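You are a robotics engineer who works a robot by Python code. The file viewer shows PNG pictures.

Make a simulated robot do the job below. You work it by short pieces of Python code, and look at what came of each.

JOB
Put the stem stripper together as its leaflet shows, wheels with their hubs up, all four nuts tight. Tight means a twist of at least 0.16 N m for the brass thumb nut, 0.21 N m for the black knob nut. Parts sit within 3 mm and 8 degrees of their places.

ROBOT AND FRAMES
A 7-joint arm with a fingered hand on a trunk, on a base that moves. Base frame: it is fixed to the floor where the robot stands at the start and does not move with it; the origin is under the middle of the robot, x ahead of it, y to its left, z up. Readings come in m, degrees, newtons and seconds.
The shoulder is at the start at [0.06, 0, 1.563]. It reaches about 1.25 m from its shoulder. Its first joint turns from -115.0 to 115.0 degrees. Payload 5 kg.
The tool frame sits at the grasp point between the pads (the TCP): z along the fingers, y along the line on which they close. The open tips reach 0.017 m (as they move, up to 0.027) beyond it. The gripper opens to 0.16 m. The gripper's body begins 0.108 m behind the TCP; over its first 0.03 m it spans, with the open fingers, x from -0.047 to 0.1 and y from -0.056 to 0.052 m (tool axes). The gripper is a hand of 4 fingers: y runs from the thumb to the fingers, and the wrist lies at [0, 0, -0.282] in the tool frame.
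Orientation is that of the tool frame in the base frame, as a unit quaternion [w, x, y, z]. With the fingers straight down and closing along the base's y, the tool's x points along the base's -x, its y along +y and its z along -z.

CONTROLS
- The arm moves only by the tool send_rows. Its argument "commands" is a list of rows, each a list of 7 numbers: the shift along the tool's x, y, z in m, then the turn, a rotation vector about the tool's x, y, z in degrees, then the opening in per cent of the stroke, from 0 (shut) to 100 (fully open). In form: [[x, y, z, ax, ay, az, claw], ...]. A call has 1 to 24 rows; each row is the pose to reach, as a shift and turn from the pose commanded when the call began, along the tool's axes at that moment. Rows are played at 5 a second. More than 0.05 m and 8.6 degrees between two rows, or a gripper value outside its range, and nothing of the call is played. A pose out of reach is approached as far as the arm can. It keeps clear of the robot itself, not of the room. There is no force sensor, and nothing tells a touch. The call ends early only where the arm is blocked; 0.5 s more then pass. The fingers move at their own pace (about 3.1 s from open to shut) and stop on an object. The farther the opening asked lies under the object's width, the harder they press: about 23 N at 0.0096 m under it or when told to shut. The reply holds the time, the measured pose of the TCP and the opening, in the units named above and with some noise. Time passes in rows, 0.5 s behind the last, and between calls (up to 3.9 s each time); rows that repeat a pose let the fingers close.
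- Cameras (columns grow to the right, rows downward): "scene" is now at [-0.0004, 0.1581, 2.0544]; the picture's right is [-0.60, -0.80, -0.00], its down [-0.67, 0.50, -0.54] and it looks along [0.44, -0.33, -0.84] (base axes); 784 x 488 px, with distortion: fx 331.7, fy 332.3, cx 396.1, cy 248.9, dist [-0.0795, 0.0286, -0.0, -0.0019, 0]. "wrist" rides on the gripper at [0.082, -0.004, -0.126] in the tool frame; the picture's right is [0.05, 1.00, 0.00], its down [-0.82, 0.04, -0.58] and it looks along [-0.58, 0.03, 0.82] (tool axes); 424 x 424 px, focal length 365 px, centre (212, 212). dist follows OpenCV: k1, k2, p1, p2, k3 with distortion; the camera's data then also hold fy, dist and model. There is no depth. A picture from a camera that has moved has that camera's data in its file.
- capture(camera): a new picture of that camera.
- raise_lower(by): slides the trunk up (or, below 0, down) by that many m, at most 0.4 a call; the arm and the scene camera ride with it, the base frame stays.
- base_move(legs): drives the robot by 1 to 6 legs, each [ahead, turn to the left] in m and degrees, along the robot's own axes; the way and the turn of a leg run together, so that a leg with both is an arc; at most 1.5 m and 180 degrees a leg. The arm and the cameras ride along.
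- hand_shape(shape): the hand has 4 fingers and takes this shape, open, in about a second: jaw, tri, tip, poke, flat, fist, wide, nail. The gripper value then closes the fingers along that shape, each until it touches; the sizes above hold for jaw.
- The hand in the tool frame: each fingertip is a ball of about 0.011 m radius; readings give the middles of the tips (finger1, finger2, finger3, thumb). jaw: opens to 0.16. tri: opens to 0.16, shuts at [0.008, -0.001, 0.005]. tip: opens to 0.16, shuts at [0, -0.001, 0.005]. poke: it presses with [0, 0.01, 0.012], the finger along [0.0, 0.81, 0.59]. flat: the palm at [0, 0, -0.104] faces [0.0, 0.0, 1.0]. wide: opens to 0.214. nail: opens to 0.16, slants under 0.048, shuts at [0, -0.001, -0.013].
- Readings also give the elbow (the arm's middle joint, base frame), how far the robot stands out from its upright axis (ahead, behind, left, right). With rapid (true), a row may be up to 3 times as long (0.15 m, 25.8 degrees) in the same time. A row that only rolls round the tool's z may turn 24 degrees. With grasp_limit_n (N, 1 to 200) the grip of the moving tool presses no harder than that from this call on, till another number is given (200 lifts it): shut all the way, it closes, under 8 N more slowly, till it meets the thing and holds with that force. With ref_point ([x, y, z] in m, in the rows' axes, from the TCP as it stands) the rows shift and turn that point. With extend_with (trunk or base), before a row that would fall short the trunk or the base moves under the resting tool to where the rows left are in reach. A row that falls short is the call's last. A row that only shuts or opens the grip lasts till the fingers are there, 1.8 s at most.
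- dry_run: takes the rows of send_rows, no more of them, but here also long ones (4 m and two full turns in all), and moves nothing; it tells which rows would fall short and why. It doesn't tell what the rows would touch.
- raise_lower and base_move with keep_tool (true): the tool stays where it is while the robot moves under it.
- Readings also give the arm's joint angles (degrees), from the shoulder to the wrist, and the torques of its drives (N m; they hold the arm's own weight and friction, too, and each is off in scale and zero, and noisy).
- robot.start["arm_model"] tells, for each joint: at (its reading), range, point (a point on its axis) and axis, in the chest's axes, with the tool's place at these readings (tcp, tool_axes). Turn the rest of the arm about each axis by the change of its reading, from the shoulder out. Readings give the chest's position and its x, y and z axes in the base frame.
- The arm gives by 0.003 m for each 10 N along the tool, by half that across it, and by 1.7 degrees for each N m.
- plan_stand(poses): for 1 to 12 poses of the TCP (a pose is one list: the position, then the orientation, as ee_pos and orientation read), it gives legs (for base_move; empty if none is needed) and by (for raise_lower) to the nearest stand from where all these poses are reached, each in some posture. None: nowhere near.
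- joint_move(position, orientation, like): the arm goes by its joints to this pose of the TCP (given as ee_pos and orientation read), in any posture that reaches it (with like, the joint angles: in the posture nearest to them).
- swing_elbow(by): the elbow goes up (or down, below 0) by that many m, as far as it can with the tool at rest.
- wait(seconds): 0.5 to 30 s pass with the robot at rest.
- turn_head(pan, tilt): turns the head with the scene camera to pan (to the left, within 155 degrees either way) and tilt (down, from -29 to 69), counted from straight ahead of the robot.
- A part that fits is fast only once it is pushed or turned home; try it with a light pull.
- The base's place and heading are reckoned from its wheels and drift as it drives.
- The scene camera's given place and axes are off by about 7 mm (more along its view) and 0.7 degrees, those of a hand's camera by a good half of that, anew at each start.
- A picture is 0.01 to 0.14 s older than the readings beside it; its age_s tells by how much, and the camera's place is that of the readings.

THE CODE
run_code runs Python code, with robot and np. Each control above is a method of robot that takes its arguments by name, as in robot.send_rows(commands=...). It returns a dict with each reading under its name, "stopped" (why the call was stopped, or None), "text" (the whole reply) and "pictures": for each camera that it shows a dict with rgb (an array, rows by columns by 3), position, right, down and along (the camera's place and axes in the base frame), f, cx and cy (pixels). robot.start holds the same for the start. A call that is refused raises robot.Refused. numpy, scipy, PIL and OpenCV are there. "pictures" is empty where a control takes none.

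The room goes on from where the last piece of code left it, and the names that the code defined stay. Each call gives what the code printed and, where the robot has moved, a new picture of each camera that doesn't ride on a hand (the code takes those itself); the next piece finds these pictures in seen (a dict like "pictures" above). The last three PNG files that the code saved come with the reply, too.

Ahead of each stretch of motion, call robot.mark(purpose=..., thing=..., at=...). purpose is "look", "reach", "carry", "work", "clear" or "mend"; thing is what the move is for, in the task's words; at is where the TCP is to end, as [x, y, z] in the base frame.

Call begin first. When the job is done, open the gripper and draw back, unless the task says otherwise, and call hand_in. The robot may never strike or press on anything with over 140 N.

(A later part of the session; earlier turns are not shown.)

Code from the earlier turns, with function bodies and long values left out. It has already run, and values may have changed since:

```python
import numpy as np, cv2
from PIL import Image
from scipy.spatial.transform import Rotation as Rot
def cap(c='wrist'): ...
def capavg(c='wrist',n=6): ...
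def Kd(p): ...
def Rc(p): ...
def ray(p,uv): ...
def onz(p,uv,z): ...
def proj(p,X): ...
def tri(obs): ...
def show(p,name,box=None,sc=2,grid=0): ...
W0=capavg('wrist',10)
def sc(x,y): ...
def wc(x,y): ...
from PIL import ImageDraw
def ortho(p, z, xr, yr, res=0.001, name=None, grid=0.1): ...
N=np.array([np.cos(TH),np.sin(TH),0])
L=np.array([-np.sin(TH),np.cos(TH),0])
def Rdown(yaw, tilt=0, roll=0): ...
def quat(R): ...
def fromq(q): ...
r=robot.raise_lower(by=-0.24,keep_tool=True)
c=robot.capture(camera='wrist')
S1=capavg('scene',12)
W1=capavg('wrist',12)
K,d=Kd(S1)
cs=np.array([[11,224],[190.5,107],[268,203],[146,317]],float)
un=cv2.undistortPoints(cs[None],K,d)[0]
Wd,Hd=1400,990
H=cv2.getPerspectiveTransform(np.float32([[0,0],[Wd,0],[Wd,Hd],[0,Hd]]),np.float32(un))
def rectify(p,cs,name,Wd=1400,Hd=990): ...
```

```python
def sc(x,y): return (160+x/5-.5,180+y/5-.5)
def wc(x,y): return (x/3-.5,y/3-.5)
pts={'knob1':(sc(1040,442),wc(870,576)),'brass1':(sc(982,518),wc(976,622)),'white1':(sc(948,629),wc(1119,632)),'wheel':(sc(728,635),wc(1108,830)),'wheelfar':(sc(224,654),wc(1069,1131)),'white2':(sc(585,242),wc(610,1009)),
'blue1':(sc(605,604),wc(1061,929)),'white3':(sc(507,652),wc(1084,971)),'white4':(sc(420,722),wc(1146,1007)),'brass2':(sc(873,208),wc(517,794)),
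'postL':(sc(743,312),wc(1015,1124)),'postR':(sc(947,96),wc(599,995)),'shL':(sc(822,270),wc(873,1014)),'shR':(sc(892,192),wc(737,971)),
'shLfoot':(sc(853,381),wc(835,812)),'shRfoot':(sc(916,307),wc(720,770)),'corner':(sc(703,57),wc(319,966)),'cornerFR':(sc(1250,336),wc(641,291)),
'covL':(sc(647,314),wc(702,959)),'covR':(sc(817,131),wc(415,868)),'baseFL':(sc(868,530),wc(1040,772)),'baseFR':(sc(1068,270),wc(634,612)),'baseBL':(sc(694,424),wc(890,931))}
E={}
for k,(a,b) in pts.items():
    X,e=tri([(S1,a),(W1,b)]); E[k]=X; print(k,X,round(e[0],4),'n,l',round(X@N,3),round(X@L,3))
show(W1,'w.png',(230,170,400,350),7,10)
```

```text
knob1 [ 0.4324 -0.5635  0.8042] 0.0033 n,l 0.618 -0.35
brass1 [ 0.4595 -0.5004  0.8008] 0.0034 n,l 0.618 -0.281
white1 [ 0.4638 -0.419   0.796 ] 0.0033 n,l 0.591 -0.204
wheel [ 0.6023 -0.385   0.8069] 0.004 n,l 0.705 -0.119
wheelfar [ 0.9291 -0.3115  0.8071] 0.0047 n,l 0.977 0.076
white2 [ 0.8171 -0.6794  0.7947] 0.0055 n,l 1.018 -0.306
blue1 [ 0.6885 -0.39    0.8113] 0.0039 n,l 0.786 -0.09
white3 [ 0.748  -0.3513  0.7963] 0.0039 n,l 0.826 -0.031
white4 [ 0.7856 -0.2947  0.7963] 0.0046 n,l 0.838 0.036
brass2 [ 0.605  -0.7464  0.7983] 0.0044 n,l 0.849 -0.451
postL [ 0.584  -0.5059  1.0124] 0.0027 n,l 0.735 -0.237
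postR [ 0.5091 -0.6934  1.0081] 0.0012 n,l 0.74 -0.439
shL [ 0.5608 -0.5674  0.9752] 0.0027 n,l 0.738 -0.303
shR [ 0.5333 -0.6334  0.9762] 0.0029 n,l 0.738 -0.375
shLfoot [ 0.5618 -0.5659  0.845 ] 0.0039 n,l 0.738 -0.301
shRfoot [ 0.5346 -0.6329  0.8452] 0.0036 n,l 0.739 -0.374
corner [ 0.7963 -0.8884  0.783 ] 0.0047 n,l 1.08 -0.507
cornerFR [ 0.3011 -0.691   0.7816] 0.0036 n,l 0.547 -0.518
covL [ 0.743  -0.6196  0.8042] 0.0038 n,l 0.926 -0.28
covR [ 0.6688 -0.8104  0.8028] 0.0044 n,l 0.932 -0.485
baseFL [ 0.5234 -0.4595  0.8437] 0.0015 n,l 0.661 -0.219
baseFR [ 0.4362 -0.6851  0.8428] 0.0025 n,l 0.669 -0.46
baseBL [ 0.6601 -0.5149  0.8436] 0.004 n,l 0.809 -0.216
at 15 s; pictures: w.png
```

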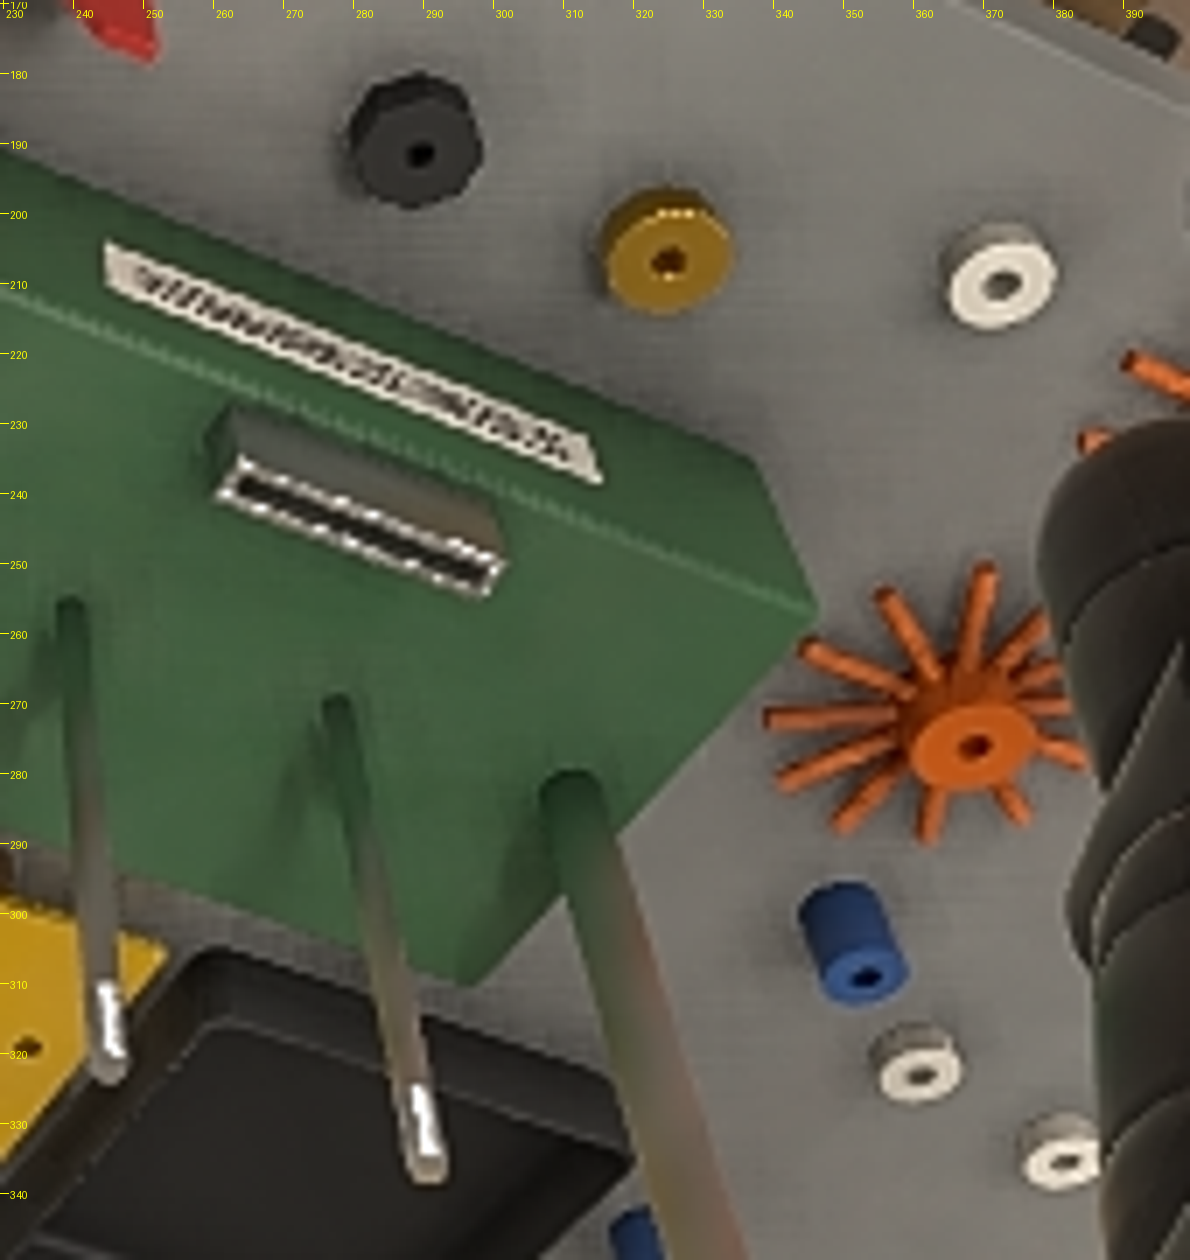

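```python
from scipy.optimize import least_squares
AM=robot.start['arm_model']
def fk(q,st):
    T=np.eye(4); pts=[]
    for i in range(7):
        a=np.array(AM['axis'][i]);a=a/np.linalg.norm(a); P=np.array(AM['point'][i])
        pts.append((T@np.r_[P,1])[:3])
        R=Rot.from_rotvec(a*np.radians(q[i]-AM['at'][i])).as_matrix()
        M=np.eye(4);M[:3,:3]=R;M[:3,3]=P-R@P; T=T@M
    C=np.array(st['chest axes']).T; cp=np.array(st['chest position'])
    p=(T@np.r_[AM['tcp'],1])[:3]; R=T[:3,:3]@np.array(AM['tool_axes']).T
    return C@p+cp,C@R,[C@x+cp for x in pts]
def ik(p,R,st,q0,w3=0.002):
    def f(q):
        a,b,_=fk(q,st); return np.r_[(a-p)*100,Rot.from_matrix(b@R.T).as_rotvec()*20,w3*q[2]]
    s=least_squares(f,q0); return s.x,np.linalg.norm(s.fun[:6])
last=r
print(fk(r['joint angles'],r)[:2])
for nm,P in [('shL',[0.561,-0.567,0.9]),('shR',[0.533,-0.633,0.9]),('white1',[0.464,-0.419,0.79]),('white2',[0.817,-0.679,0.79]),('wheelfar',[0.929,-0.311,0.8]),('w',[0.55,-0.235,0.8])]:
    q,e=ik(np.array(P),Rdown(0),r,np.array(r['joint angles'])); print(nm,q.round(0),round(e,3))
```

```text
(array([ 0.2192, -0.6974,  1.1591]), array([[-0.9999, -0.0172, -0.0019],
       [-0.0172,  0.9999, -0.0013],
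       [ 0.0019, -0.0013, -1.    ]]))
shL [   2.   49.    0.  118.    0.   14. -136.] 0.0
shR [   9.   50.    0.  113.    0.   17. -142.] 0.0
white1 [  -3.   61.    0.  134.   -0.  -15. -131.] 0.0
white2 [  -5.   76.   -0.   65.    0.   39. -128.] 0.0
wheelfar [ -33.   71.    0.   77. -180.  -32.   79.] 0.0
w [ -34.   60.    0.  135.   -0.  -14. -100.] 0.0
at 15 s; pictures: none, as the robot has not moved
```

```python
robot.mark(purpose='reach',thing='white spacer',at=[0.464,-0.419,0.79])
r=robot.hand_shape(shape='nail'); print(r['text']); last=r
S2=capavg('scene',6); W2=capavg('wrist',6)
show(S2,'a.png',(390,90,520,230),8,10); show(W2,'w.png',None,2,20)
```

```text
time: 15.8
ee_pos: [0.2187, -0.6972, 1.1591]
orientation: [-0.001, -0.008, 1.0, 0.001]
grip_width: 0.1598
shape: nail
fingertips: [[0.03, 0.1234, -0.0122], [-0.0001, 0.0898, 0.0061], [-0.0303, 0.1228, -0.0127], [0.0004, -0.093, 0.0031]]
joint angles: [83.1, 28.6, 50.4, 122.0, -32.5, 43.6, -146.3]
joint torques: [0.68, -24.82, 6.49, -10.59, -0.19, -0.11, -0.03]
elbow: [0.0436, -0.4012, 1.7469]
trunk travel left (down, up): [-0.678, 0.312]
robot x, y, heading: [0.1333, -0.1276, -43.5]
stands out: [0.542, 0.31, 0.35, 0.438]
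chest position: [0.1306, -0.1286, 1.3241]
chest axes: [[0.7235, -0.6904, 0.0], [0.6904, 0.7235, 0.0001], [-0.0001, -0.0001, 1.0]]
head pan, tilt: [-36.8, 57.0]
at 16 s; pictures: scene, a.png, w.png
```

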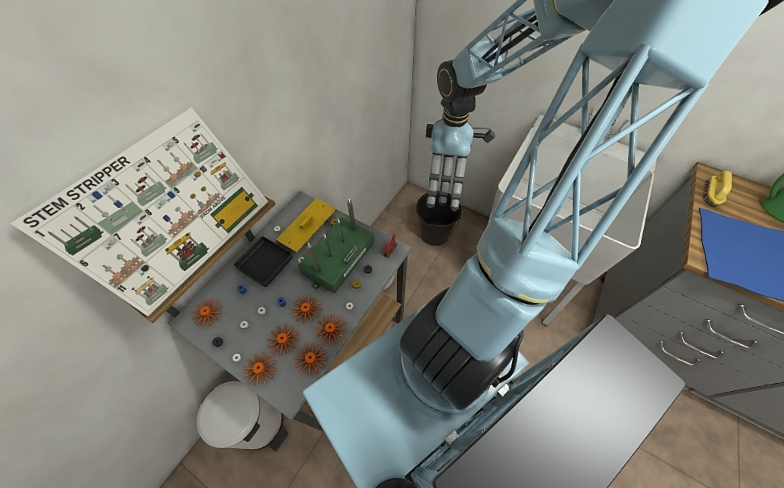

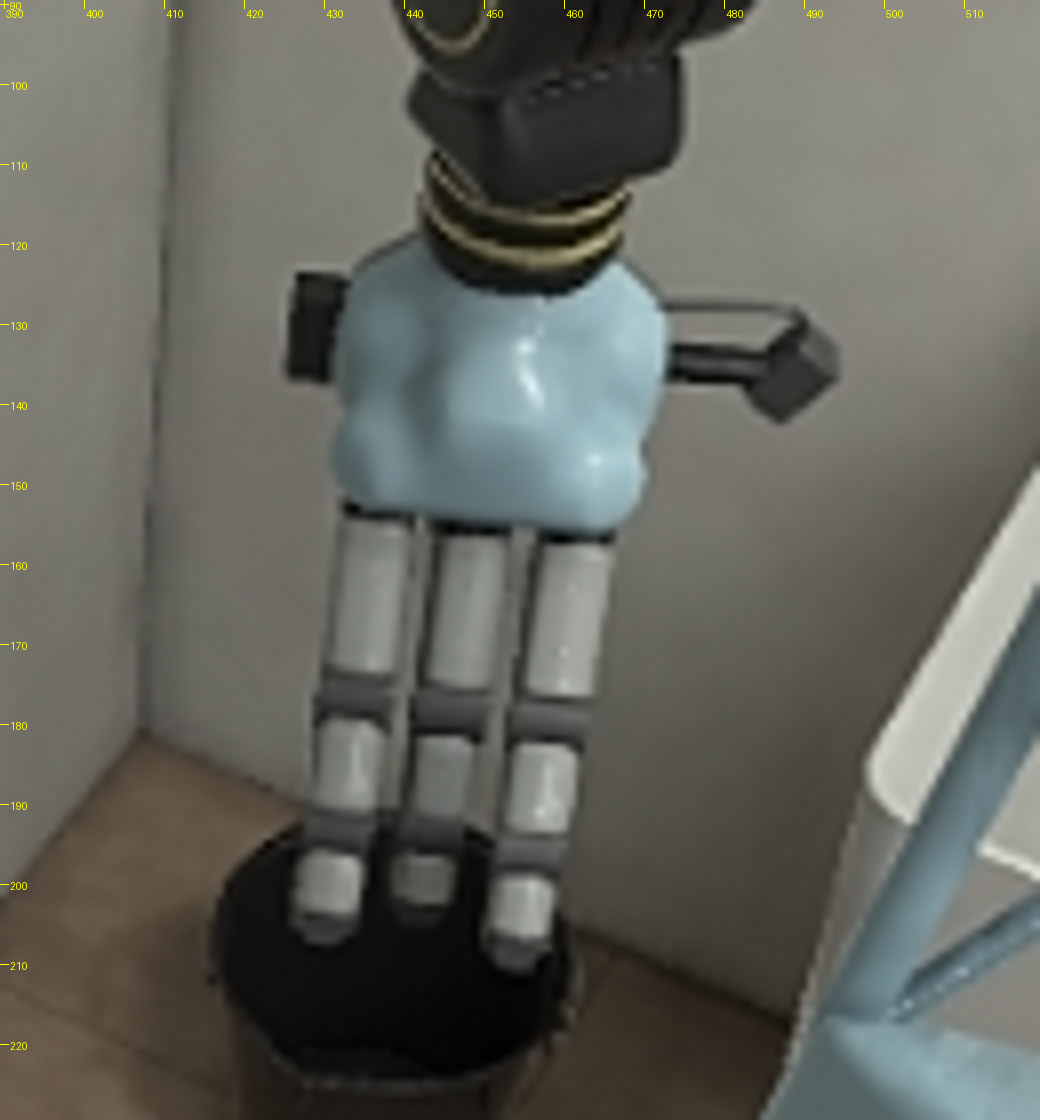

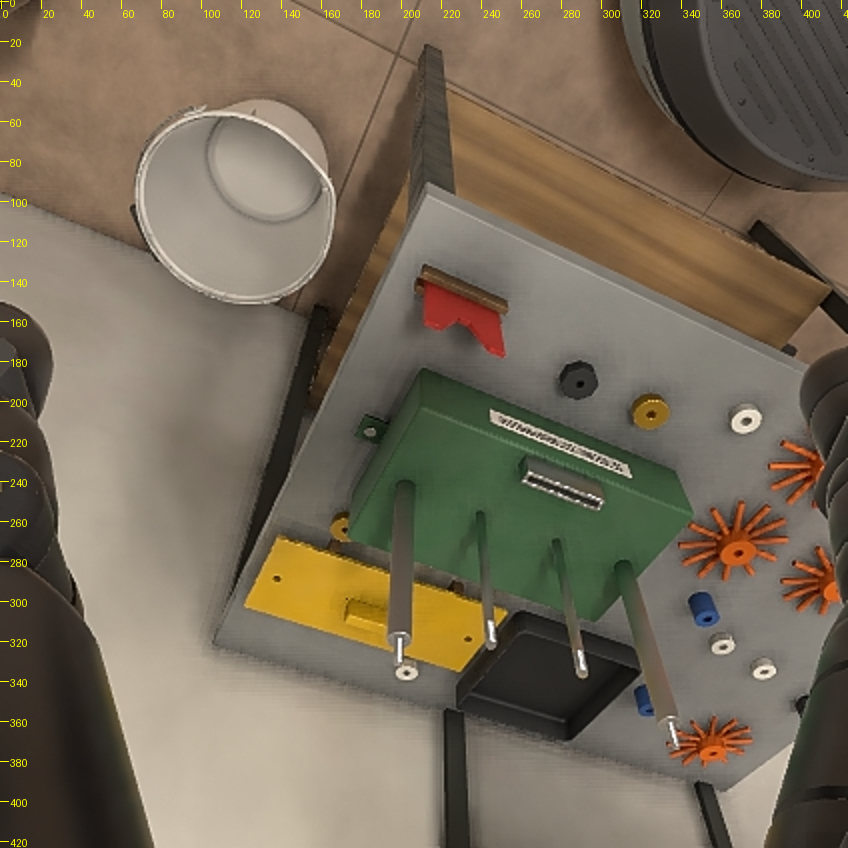

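```python
# nominal camera mount from the readings
Rt=fromq(last['orientation']); print('mount now',Rt.T@(W2['position']-np.array(last['ee_pos'])),'\n',(Rt.T@Rc(W2)).T)
R0=np.diag([-1,1,-1.]); print('mount start',R0.T@(W0['position']-np.array(robot.start['ee_pos'])),'\n',(R0.T@Rc(W0)).T)
st={'p':np.array([0.2188,-0.6972,1.1591]),'a':np.array([0.95,0.,0.]),'g':100.}
st['R']=Rdown(*st['a'])
LOG=[]
def plan(wps,v=0.045,w=8.0,acc=0.016,blend=0.04,start=None):
    # wps: dicts p,a(yaw,tilt,roll),g(mm opening),v(m per row on the way there),b(blend radius)
    s=start or st
    P=[np.r_[s['p'],s['a'],s['g']]];V=[];B=[0]
    for q in wps:
        x=P[-1].copy()
        if 'p' in q:x[:3]=q['p']
        if 'd' in q:x[:3]+=q['d']
        if 'yaw' in q:x[3]=q['yaw']
        if 'tilt' in q:x[4]=q['tilt']
        if 'roll' in q:x[5]=q['roll']
        if 'g' in q:x[6]=q['g']/1.6
        P.append(x);V.append(q.get('v',v));B.append(q.get('b',blend))
    k=v/w
    def dist(a,b): return max(np.linalg.norm(a[:3]-b[:3]),k*np.linalg.norm(a[3:6]-b[3:6]),1e-6)
    D=[dist(P[i],P[i+1]) for i in range(len(V))]
    pts=[P[0]];vs=[V[0]];cur_=P[0]
    for i in range(len(V)):
        lastseg=i==len(V)-1
        b=0 if lastseg else min(B[i+1],D[i]*(0.5 if i else 0.8),D[i+1]*(0.5 if i<len(V)-2 else 0.8))
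        e=P[i+1]+(P[i]-P[i+1])*b/D[i]
        n=max(2,int(dist(cur_,e)/0.001))
        for t in np.linspace(0,1,n+1)[1:]: pts.append(cur_+(e-cur_)*t);vs.append(V[i])
        cur_=e
        if b>0:
            f=P[i+1]+(P[i+2]-P[i+1])*b/D[i+1]; n=max(4,int(2*b/0.001))
            for t in np.linspace(0,1,n+1)[1:]:
                pts.append((1-t)**2*e+2*t*(1-t)*P[i+1]+t*t*f);vs.append(min(max(V[i],V[i+1]),max(np.sqrt(acc*b*1.5),min(V[i],V[i+1]))))
            cur_=f
    pts=np.array(pts);vs=np.array(vs,float)
    ds=np.array([dist(pts[i],pts[i+1]) for i in range(len(pts)-1)])
    vs[0]=min(vs[0],acc/2);vs[-1]=min(vs[-1],acc/3)
    for i in range(1,len(vs)): vs[i]=min(vs[i],np.sqrt(vs[i-1]**2+2*acc*ds[i-1]))
    for i in range(len(vs)-2,-1,-1): vs[i]=min(vs[i],np.sqrt(vs[i+1]**2+2*acc*ds[i]))
    T=np.r_[0,np.cumsum(2*ds/(vs[1:]+vs[:-1]))]; n=max(1,int(np.ceil(T[-1]-1e-3)))
    tt=np.linspace(0,T[-1],n+1)[1:]
    return np.array([np.interp(tt,T,pts[:,j]) for j in range(7)]).T
def torows(X):
    rows=[]
    for x in X:
        d=st['R'].T@(x[:3]-st['p']); rv=Rot.from_matrix(st['R'].T@Rdown(*x[3:6])).as_rotvec(degrees=True)
        rows.append([float(u) for u in (*d,*rv,np.clip(x[6],0,100))])
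    return rows
def brief(r):
    print('t',r['time'],'pos',r['ee_pos'],'err mm',((np.array(r['ee_pos'])-st['p'])*1000).round(1),'w',r['grip_width'],'q',r['joint angles'],'stop',r['stopped'])
def play(X,quiet=False,**kw):
    global last
    nch=int(np.ceil(len(X)/24))
    for C in np.array_split(X,nch):
        r=robot.send_rows(commands=torows(C),**kw); last=r
        st.update(p=C[-1,:3].copy(),a=C[-1,3:6].copy(),g=C[-1,6],R=Rdown(*C[-1,3:6]))
        LOG.append((dict(st),{k:v for k,v in r.items() if k!='pictures'}))
        if not quiet or r['stopped']: brief(r)
        if r['stopped']: print(r['text']); raise RuntimeError('stopped')
    return r
def go(wps,kw={},**k): return play(plan(wps,**k),**kw)
X=plan([dict(p=[0.43,-0.46,1.07],yaw=-65,g=36)])
print(len(X)); print(robot.dry_run(commands=torows(X))['text'])
robot.mark(purpose='reach',thing='white spacer',at=[0.464,-0.419,0.79])
r=play(X); print(r['text'])
W3=capavg('wrist',8); show(W3,'w.png',None,3,20)
S3=capavg('scene',6)
```

```text
mount now [ 0.0805 -0.0039 -0.1231] 
 [[ 0.0513  0.9987  0.0011]
 [-0.8146  0.0426 -0.5784]
 [-0.5778  0.0287  0.8157]]
mount start [ 0.0818 -0.0051 -0.1244] 
 [[ 0.0517  0.9987  0.0001]
 [-0.8153  0.0423 -0.5775]
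 [-0.5767  0.0298  0.8164]]
11
every row is in reach
fingertips at the last pose, as now bent (base frame): [[0.529, -0.381, 1.082], [0.512, -0.422, 1.063], [0.555, -0.436, 1.082], [0.346, -0.5, 1.065]]
t 18.5 pos [0.4298, -0.4597, 1.0684] err mm [-0.2  0.3 -1.6] w 0.0447 q [32.3, 22.5, 30.1, 143.3, -34.5, 20.1, -40.1] stop None
time: 18.5
ee_pos: [0.4298, -0.4597, 1.0684]
orientation: [0.001, 0.537, 0.844, -0.002]
grip_width: 0.0447
shape: nail
fingertips: [[0.0298, 0.1253, -0.0146], [-0.0001, 0.0283, -0.0122], [-0.0297, 0.1252, -0.015], [-0.0002, -0.0329, -0.014]]
joint angles: [32.3, 22.5, 30.1, 143.3, -34.5, 20.1, -40.1]
joint torques: [0.17, -19.57, 3.51, -7.17, 0.1, -0.31, -0.1]
elbow: [0.25, -0.3824, 1.7696]
joints allow a turn about the tool's z of: [310.0, -170.0]
trunk travel left (down, up): [-0.678, 0.312]
robot x, y, heading: [0.1333, -0.1276, -43.5]
stands out: [0.533, 0.31, 0.35, 0.35]
chest position: [0.1304, -0.1286, 1.3239]
chest axes: [[0.7234, -0.6904, 0.0001], [0.6904, 0.7234, 0.0002], [-0.0002, -0.0001, 1.0]]
head pan, tilt: [-36.8, 57.0]
at 19 s; pictures: scene, w.png
```

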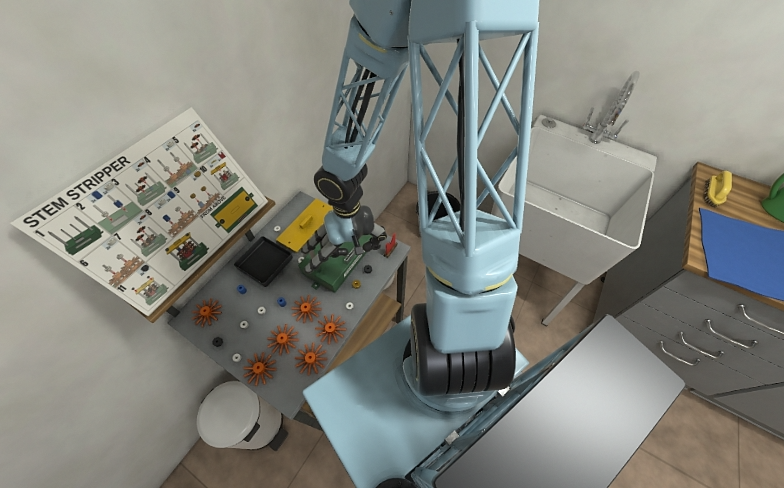

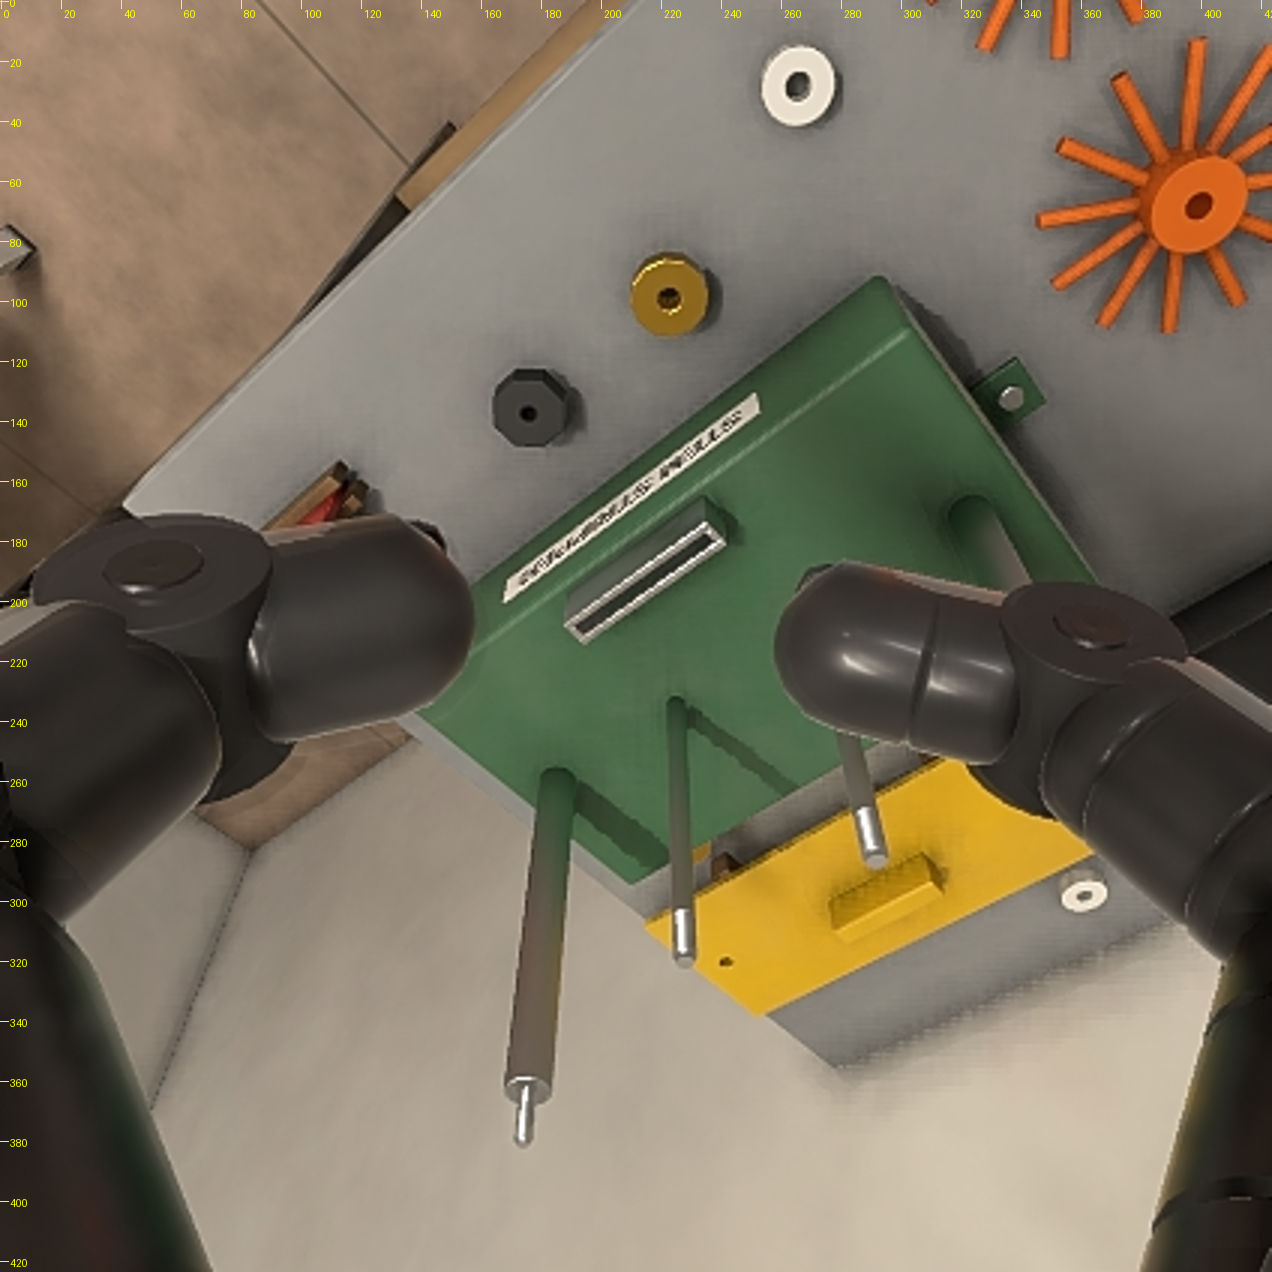

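```python
for i in range(4):
    q=cap(); print(q['position'],q['along'],q['age_s'])
print('mount',st['R'].T@(W3['position']-st['p']), fromq(last['orientation']).T@(W3['position']-np.array(last['ee_pos'])))
from scipy.ndimage import map_coordinates
def edgecircle(p,C,r,chan=None,sign=0,rng=3.0,n=72,arc=None,it=3,free_r=True,nrm=None):
    # fit a horizontal circle near centre C (z fixed); sign=+1: brighter outside, -1: darker outside
    im=p['rgb'].astype(np.float32); g=im.mean(2) if chan is None else im@np.array(chan,np.float32)
    C=np.array(C,float)
    for _ in range(it):
        th=np.linspace(0,2*np.pi,n,endpoint=False)
        if arc is not None:
            d=np.array(p['position'])-C; a0=np.arctan2(d[1],d[0])
            th=np.concatenate([a0+np.radians(np.arange(a,b,360/n)) for a,b in arc])
        u=np.c_[np.cos(th),np.sin(th),0*th]
        a=proj(p,C+r*u); b=proj(p,C+r*u+1e-4*np.c_[-u[:,1],u[:,0],0*th]); t=b-a; t/=np.linalg.norm(t,axis=1)[:,None]
        nn=np.c_[t[:,1],-t[:,0]]; nn*=np.sign(((a-proj(p,C))*nn).sum(1))[:,None]
        s=np.arange(-rng,rng+.01,0.1); Q=a[:,None]+nn[:,None]*s[None,:,None]
        def val(Q): return map_coordinates(g,[Q[...,1],Q[...,0]],order=3,mode='nearest')
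        gr=val(Q+nn[:,None]*.5)-val(Q-nn[:,None]*.5); gr=np.abs(gr) if sign==0 else gr*sign
        k=gr.argmax(1); wt=gr.max(1); ok=(k>0)&(k<len(s)-1)&(wt>0.3*np.percentile(wt,75))
        e=Q[np.arange(len(k)),k][ok]
        Xs=np.array([onz(p,x,C[2]) for x in e])
        f=lambda x:(np.hypot(Xs[:,0]-x[0],Xs[:,1]-x[1])-(x[2] if free_r else r))*1000
        so=least_squares(f,[C[0],C[1],r],loss='cauchy',f_scale=0.15,x_scale=1e-3)
        C[:2]=so.x[:2]; r=so.x[2] if free_r else r; rng=max(1.5,rng*0.6)
    return dict(C=C,r=r,uv=proj(p,C)[0],res=float(np.median(np.abs(so.fun))),n=int(ok.sum()),e=e)
def w3(x,y): return (x/3-.5,y/3-.5)
for k,a,b in [('white1',w3(798,86),wc(1119,632)),('brass1',w3(669,298),wc(976,622)),('knob1',w3(529,413),wc(870,576)),('wheel',w3(1198,205),wc(1108,830)),('white2',w3(1084,895),wc(610,1009)),('shL',w3(877,861),wc(873,1012)),('shR',w3(685,962),wc(737,969)),('postR',w3(524,1143),wc(599,993)),('covR',w3(726,962),wc(415,868))]:
    print(k,*tri([(W3,a),(W1,b)]))
show(W3,'a.png',(160,260,310,390),9,10)
show(W3,'b.png',(155,5,295,155),8,10)
```

```text
[ 0.3923 -0.3872  1.1941] [ 0.2733 -0.5119 -0.8144] 0.033
[ 0.3923 -0.3872  1.1941] [ 0.2733 -0.5119 -0.8144] 0.033
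[ 0.3923 -0.3872  1.1941] [ 0.2733 -0.5119 -0.8144] 0.033
[ 0.3923 -0.3872  1.1941] [ 0.2733 -0.5119 -0.8144] 0.033
mount [ 0.0819 -0.0034 -0.1241] [ 0.0811 -0.0036 -0.126 ]
white1 [ 0.4668 -0.4155  0.7891] [0.002232393292561885, 0.002232393292561947]
brass1 [ 0.4629 -0.4971  0.793 ] [0.0020286931509555296, 0.0020286931509554624]
knob1 [ 0.436  -0.5611  0.7961] [0.002252282436896688, 0.0022522824368965935]
wheel [ 0.6056 -0.381   0.8012] [0.002281149920468142, 0.00228114992046826]
white2 [ 0.8206 -0.6767  0.7894] [0.0024415602838259508, 0.002441560283825987]
shL [ 0.5657 -0.5645  0.9699] [0.0018115224559101474, 0.0018115224559100908]
shR [ 0.5389 -0.6312  0.9699] [0.0017593933454473723, 0.0017593933454474993]
postR [ 0.5144 -0.6932  1.0047] [0.0023152262097329668, 0.002315226209733041]
covR [ 0.6734 -0.8096  0.7967] [0.0022850483629546945, 0.0022850483629547214]
at 19 s; pictures: a.png, b.png
```

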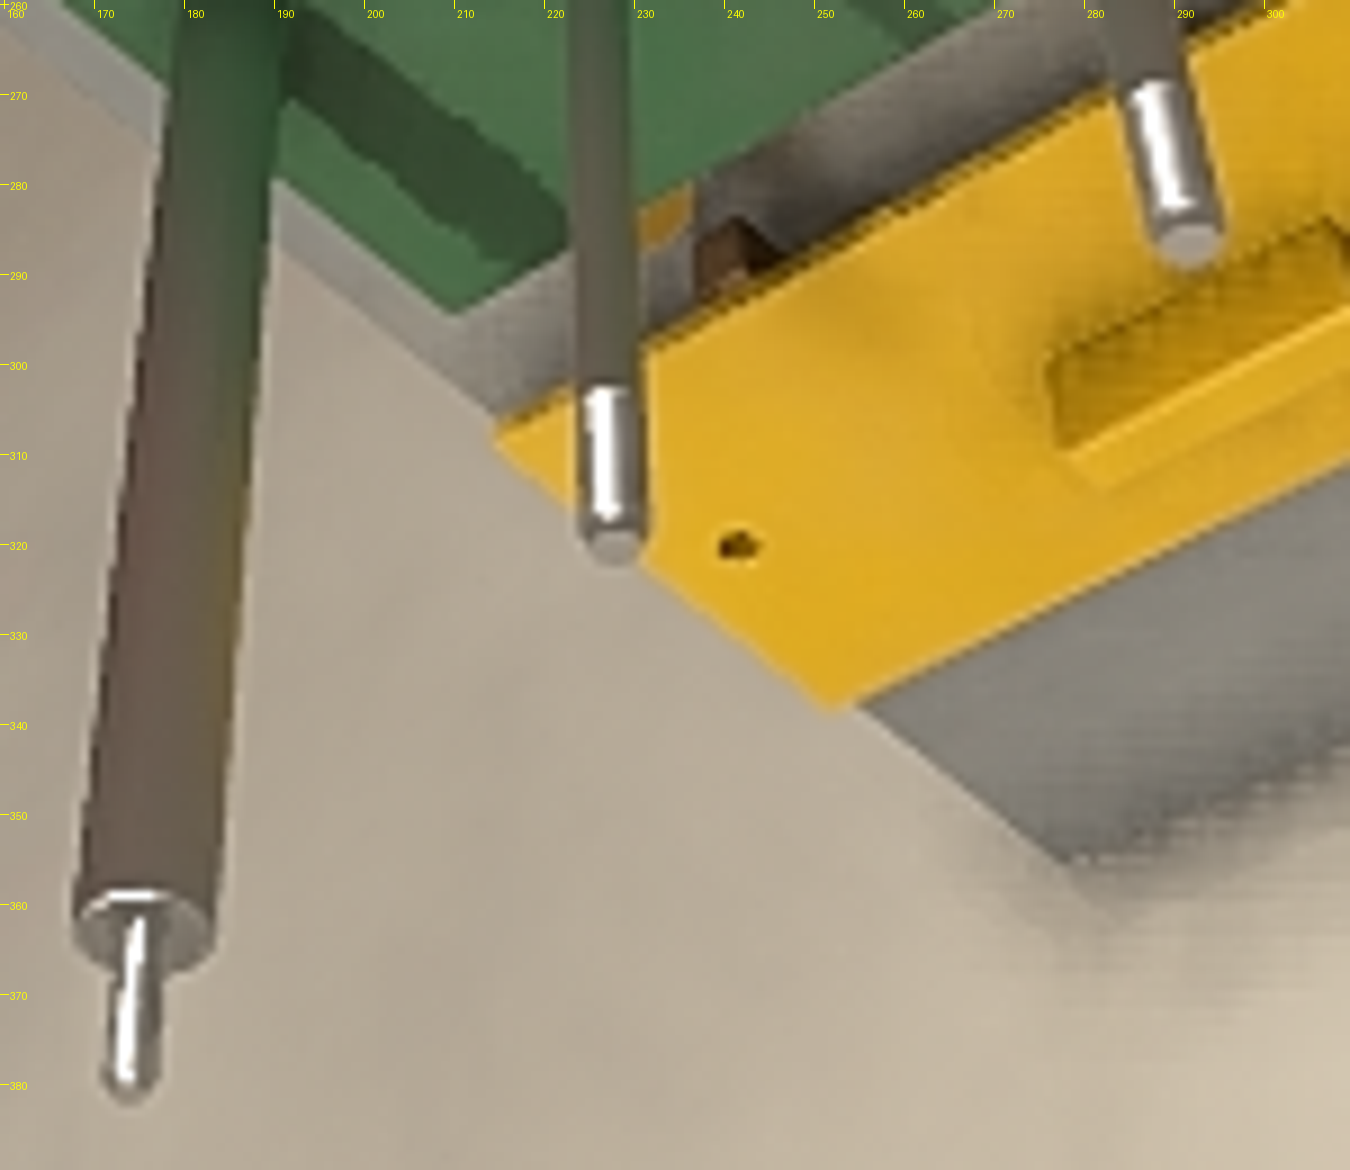

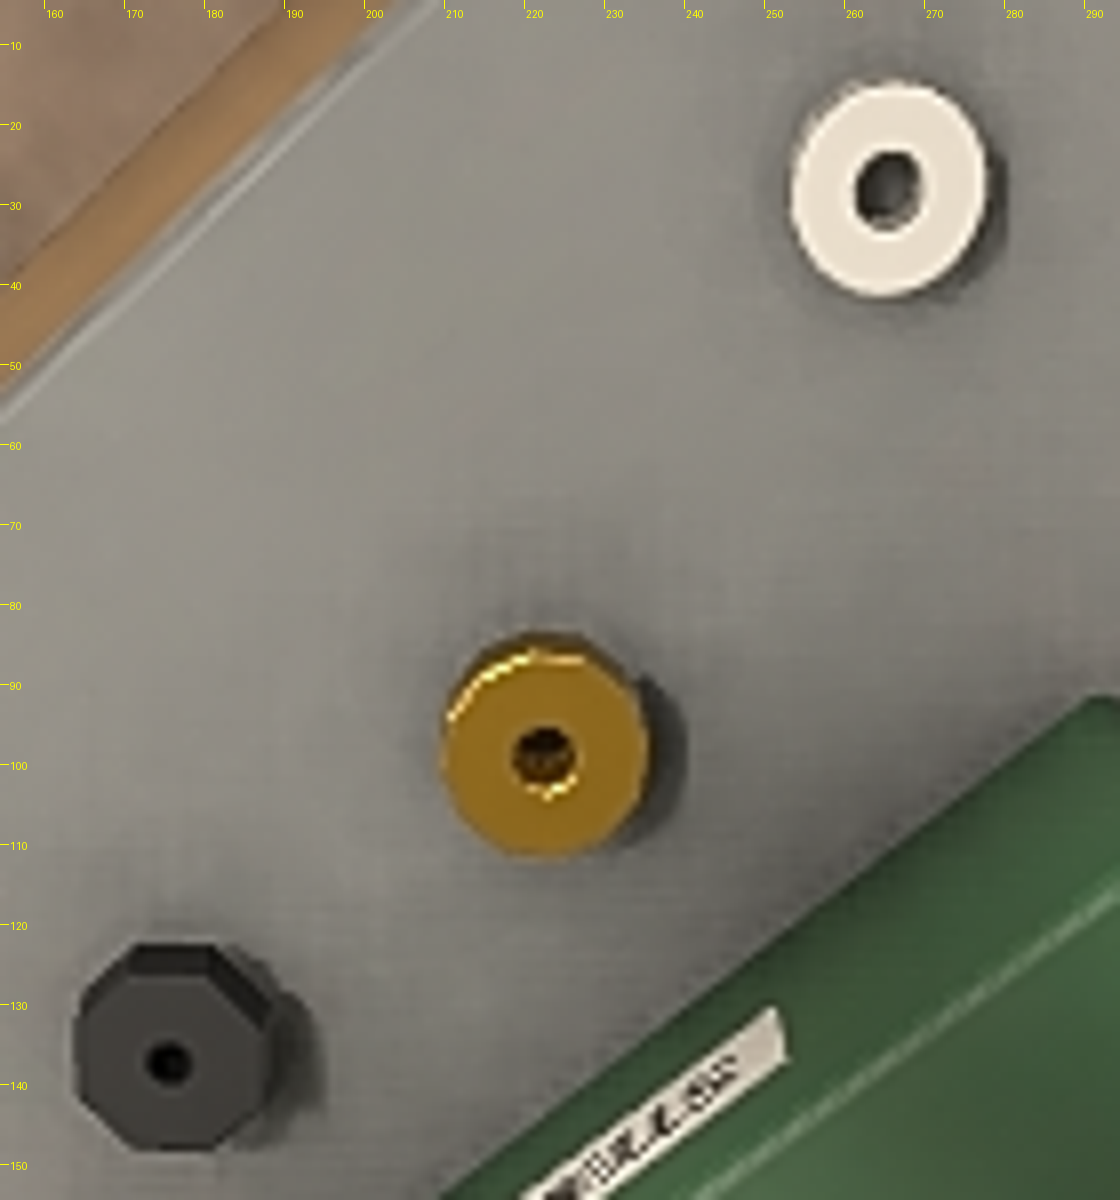

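```python
print(W1['position'],W2['position'],W1['along'],W2['along'])
a=cap();b=cap();print('noise',np.std(a['rgb'].astype(float)-b['rgb']))
robot.mark(purpose='reach',thing='white spacer',at=[0.466,-0.416,0.795])
r=robot.hand_shape(shape='jaw'); st['g']=100.; print(r['ee_pos'],r['orientation'])
r=go([dict(p=[0.45,-0.425,0.99],yaw=-95,g=70),dict(p=[0.466,-0.416,0.86],yaw=-137,g=38)],v=0.025,w=6); print(r['text'])
W4=capavg('wrist',8); show(W4,'w.png',None,3,20); print(W4['position'])
```

```text
[ 0.1386 -0.7025  1.2827] [ 0.1385 -0.7026  1.2824] [ 0.5754  0.0395 -0.817 ] [ 0.5756  0.0396 -0.8168]
noise 3.1324935744032207
[0.4303, -0.4597, 1.0682] [0.002, 0.536, 0.844, 0.0]
t 22.8 pos [0.4658, -0.4166, 0.8588] err mm [-0.2 -0.6 -1.2] w 0.0404 q [-5.6, 51.4, -2.3, 138.2, -9.9, -9.5, 17.3] stop None
time: 22.8
ee_pos: [0.4658, -0.4166, 0.8588]
orientation: [0.0, 0.93, 0.366, -0.002]
grip_width: 0.0404
shape: jaw
fingertips: [[0.0302, 0.0297, 0.0071], [0.0001, 0.0291, 0.0058], [-0.03, 0.0299, 0.0054], [0.0003, -0.0329, 0.0035]]
joint angles: [-5.6, 51.4, -2.3, 138.2, -9.9, -9.5, 17.3]
joint torques: [-1.29, -32.5, -1.82, -0.71, -0.27, -0.19, -0.18]
elbow: [0.504, -0.4275, 1.6024]
joints allow a turn about the tool's z of: [270.0, -270.0]
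trunk travel left (down, up): [-0.678, 0.312]
robot x, y, heading: [0.1333, -0.1276, -43.5]
stands out: [0.554, 0.31, 0.35, 0.35]
chest position: [0.1309, -0.1284, 1.3239]
chest axes: [[0.7235, -0.6903, -0.0001], [0.6903, 0.7235, -0.0002], [0.0002, 0.0001, 1.0]]
head pan, tilt: [-36.7, 57.0]
[ 0.5234 -0.3586  0.9826]
at 23 s; pictures: scene, w.png
```

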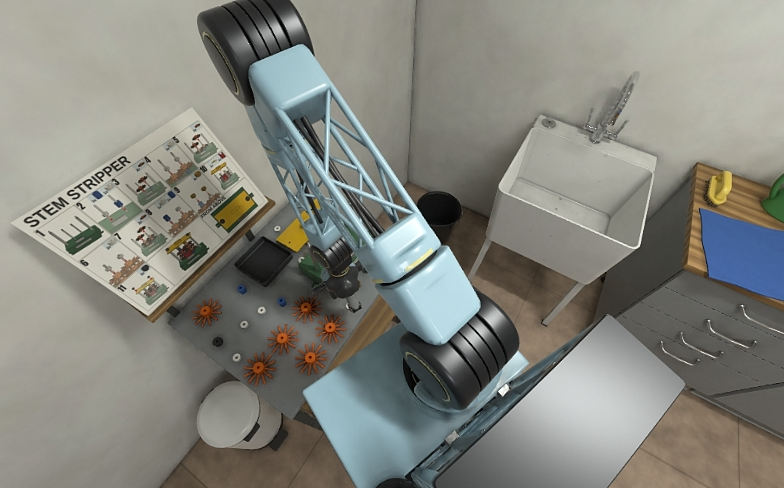

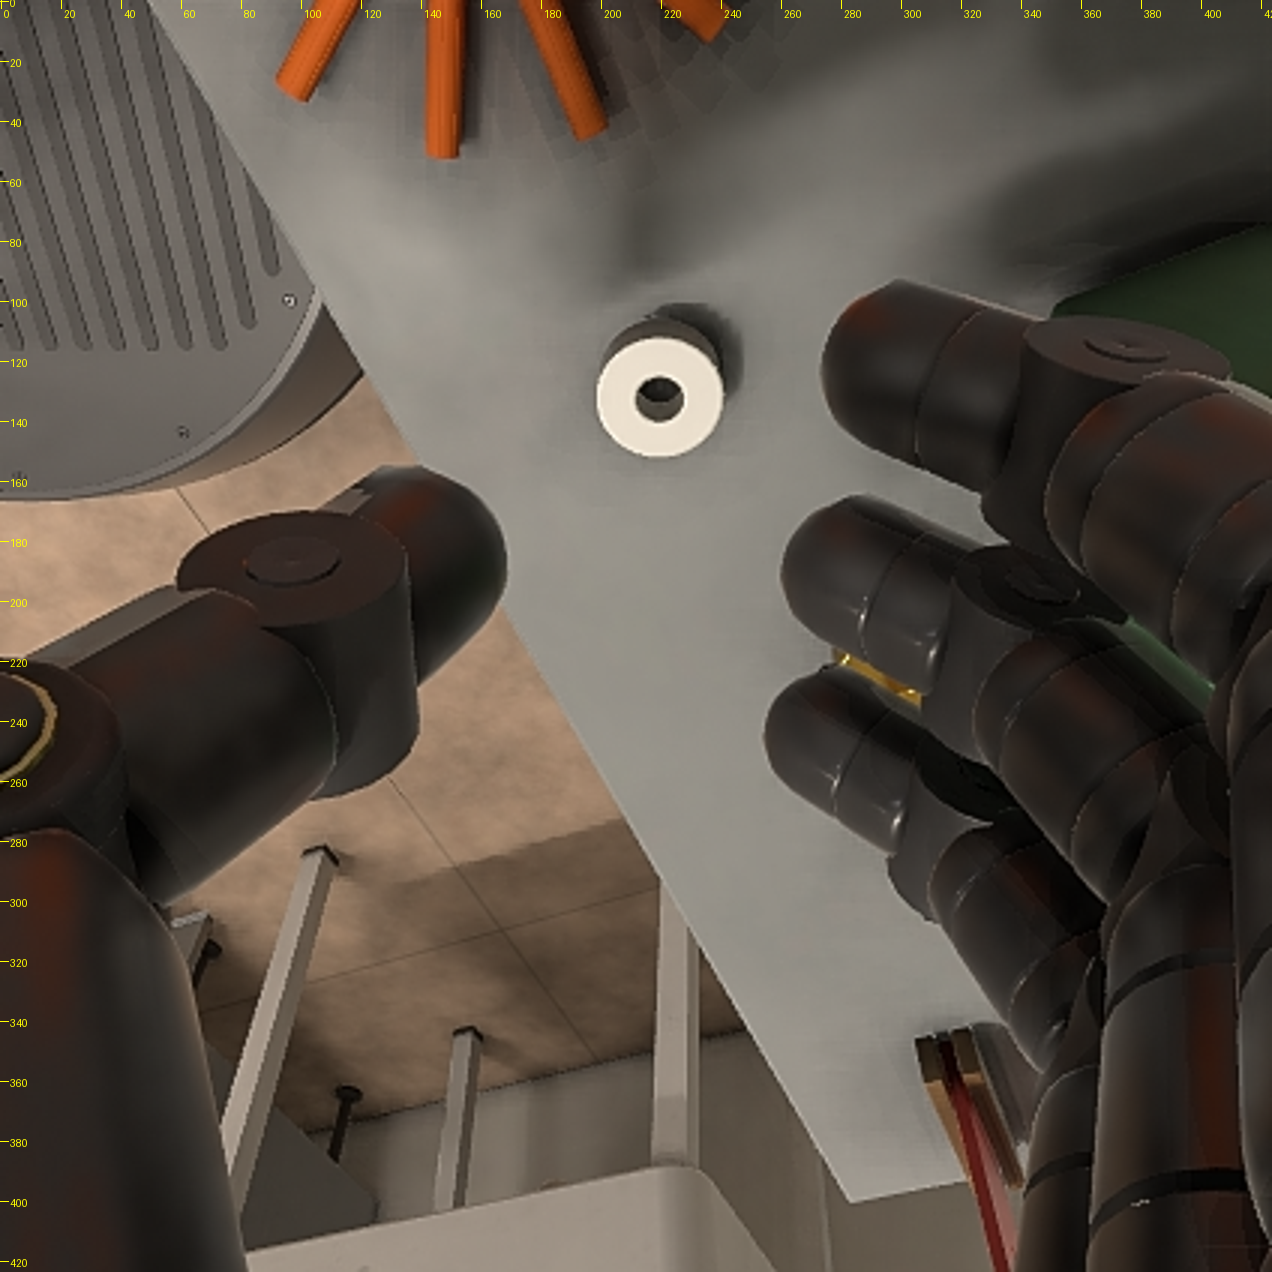

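```python
print(last['pictures'].keys())
for k,v in last['pictures'].items(): print(k,v['position'],v['along'])
RM=R0.T@Rc(W0); u,_,vt=np.linalg.svd(RM); RM=u@vt; TM=np.array([0.0815,-0.004,-0.1243])
def toolcam(p,RMc=None,TMc=None):
    q=dict(p); R=RM if RMc is None else RMc; q.update(position=TM if TMc is None else TMc,right=R[:,0],down=R[:,1],along=R[:,2]); return q
def balledges(p,c,a0,a1,rad=0.011,rng=9):
    q=toolcam(p); v=np.array(c)-TM; d=np.linalg.norm(v); v/=d
    e1=RM[:,0]-v*(RM[:,0]@v); e1/=np.linalg.norm(e1); e2=np.cross(v,e1)
    g=p['rgb'].astype(np.float32).mean(2); out=[]; cu=proj(q,c)[0]
    for a in np.radians(np.arange(a0,a1,4)):
        x=proj(q,c+rad*(np.cos(a)*e1+np.sin(a)*e2))[0]; n=(x-cu)/np.linalg.norm(x-cu)
        s=np.arange(-rng,rng,0.1); Q=x+s[:,None]*n
        val=lambda Q:map_coordinates(g,[Q[:,1],Q[:,0]],order=3)
        gr=val(Q+.5*n)-val(Q-.5*n); k=gr.argmax()
        if gr[k]>15: out.append(Q[k])
    return np.array(out)
ft=np.array(last['fingertips'])
BE=[balledges(W4,ft[0],125,235),balledges(W4,ft[1],130,235),balledges(W4,ft[2],130,235),balledges(W4,ft[3],-60,35)]
def overlay(p,sets,name,box,sc):
    show(p,name,box,sc,20); I=Image.open(name); d=ImageDraw.Draw(I)
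    for S,col in sets:
        for x,y in np.atleast_2d(S):
            X=(x-box[0]+.5)*sc;Y=(y-box[1]+.5)*sc; d.ellipse([X-1.5,Y-1.5,X+1.5,Y+1.5],fill=col)
    I.save(name)
def sphfit(p,e,rad):
    q=toolcam(p); V=np.array([ray(q,x)[1] for x in e])
    return V
for i,e in enumerate(BE):
    V=sphfit(W4,e,0)
    d=np.linalg.norm(ft[i]-TM)
    f=lambda x:(np.linalg.norm(np.cross(V,(x[:3]-TM)),axis=1)-x[3])*1000
    so=least_squares(lambda x:np.r_[f(x),(np.linalg.norm(x[:3]-TM)-d)*1e4],np.r_[ft[i],0.011],x_scale=1e-3,loss='soft_l1',f_scale=0.1)
    print(i,len(e),(so.x[:3]-ft[i])*1000,so.x[3],np.abs(so.fun).mean())
overlay(W4,[(e,(255,0,0)) for e in BE]+[(proj(toolcam(W4),ft),(0,255,0))],'a.png',(110,80,330,290),6)
X0=onz(W4,w3(660,398),0.789)
a=edgecircle(W4,X0,0.012,sign=-1); b=edgecircle(W4,X0,0.0045,sign=1); print({k:v for k,v in a.items() if k!='e'},{k:v for k,v in b.items() if k!='e'})
overlay(W4,[(a['e'],(255,0,0)),(b['e'],(0,255,0))],'b.png',(190,95,255,160),16)
```

```text
dict_keys([])
0 28 [ 1.4436  2.6504 -0.1509] 0.010593222971651377 0.04300762300163815
1 27 [1.6097 1.3254 0.6516] 0.009953637885622446 0.053674509417541406
2 27 [1.8174 1.9618 1.018 ] 0.01026980808644301 0.04944032021669435
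3 11 [0.7709 2.0176 0.9244] 0.012695248576188653 0.044052272012732076
{'C': array([ 0.4679, -0.4206,  0.789 ]), 'r': np.float64(0.011914729828496022), 'uv': array([219.4208, 132.6335]), 'res': 0.04863172622174977, 'n': 72} {'C': array([ 0.4678, -0.4207,  0.789 ]), 'r': np.float64(0.004524454508119785), 'uv': array([219.4095, 132.8247]), 'res': 0.057051974074399506, 'n': 72}
at 23 s; pictures: a.png, b.png
```

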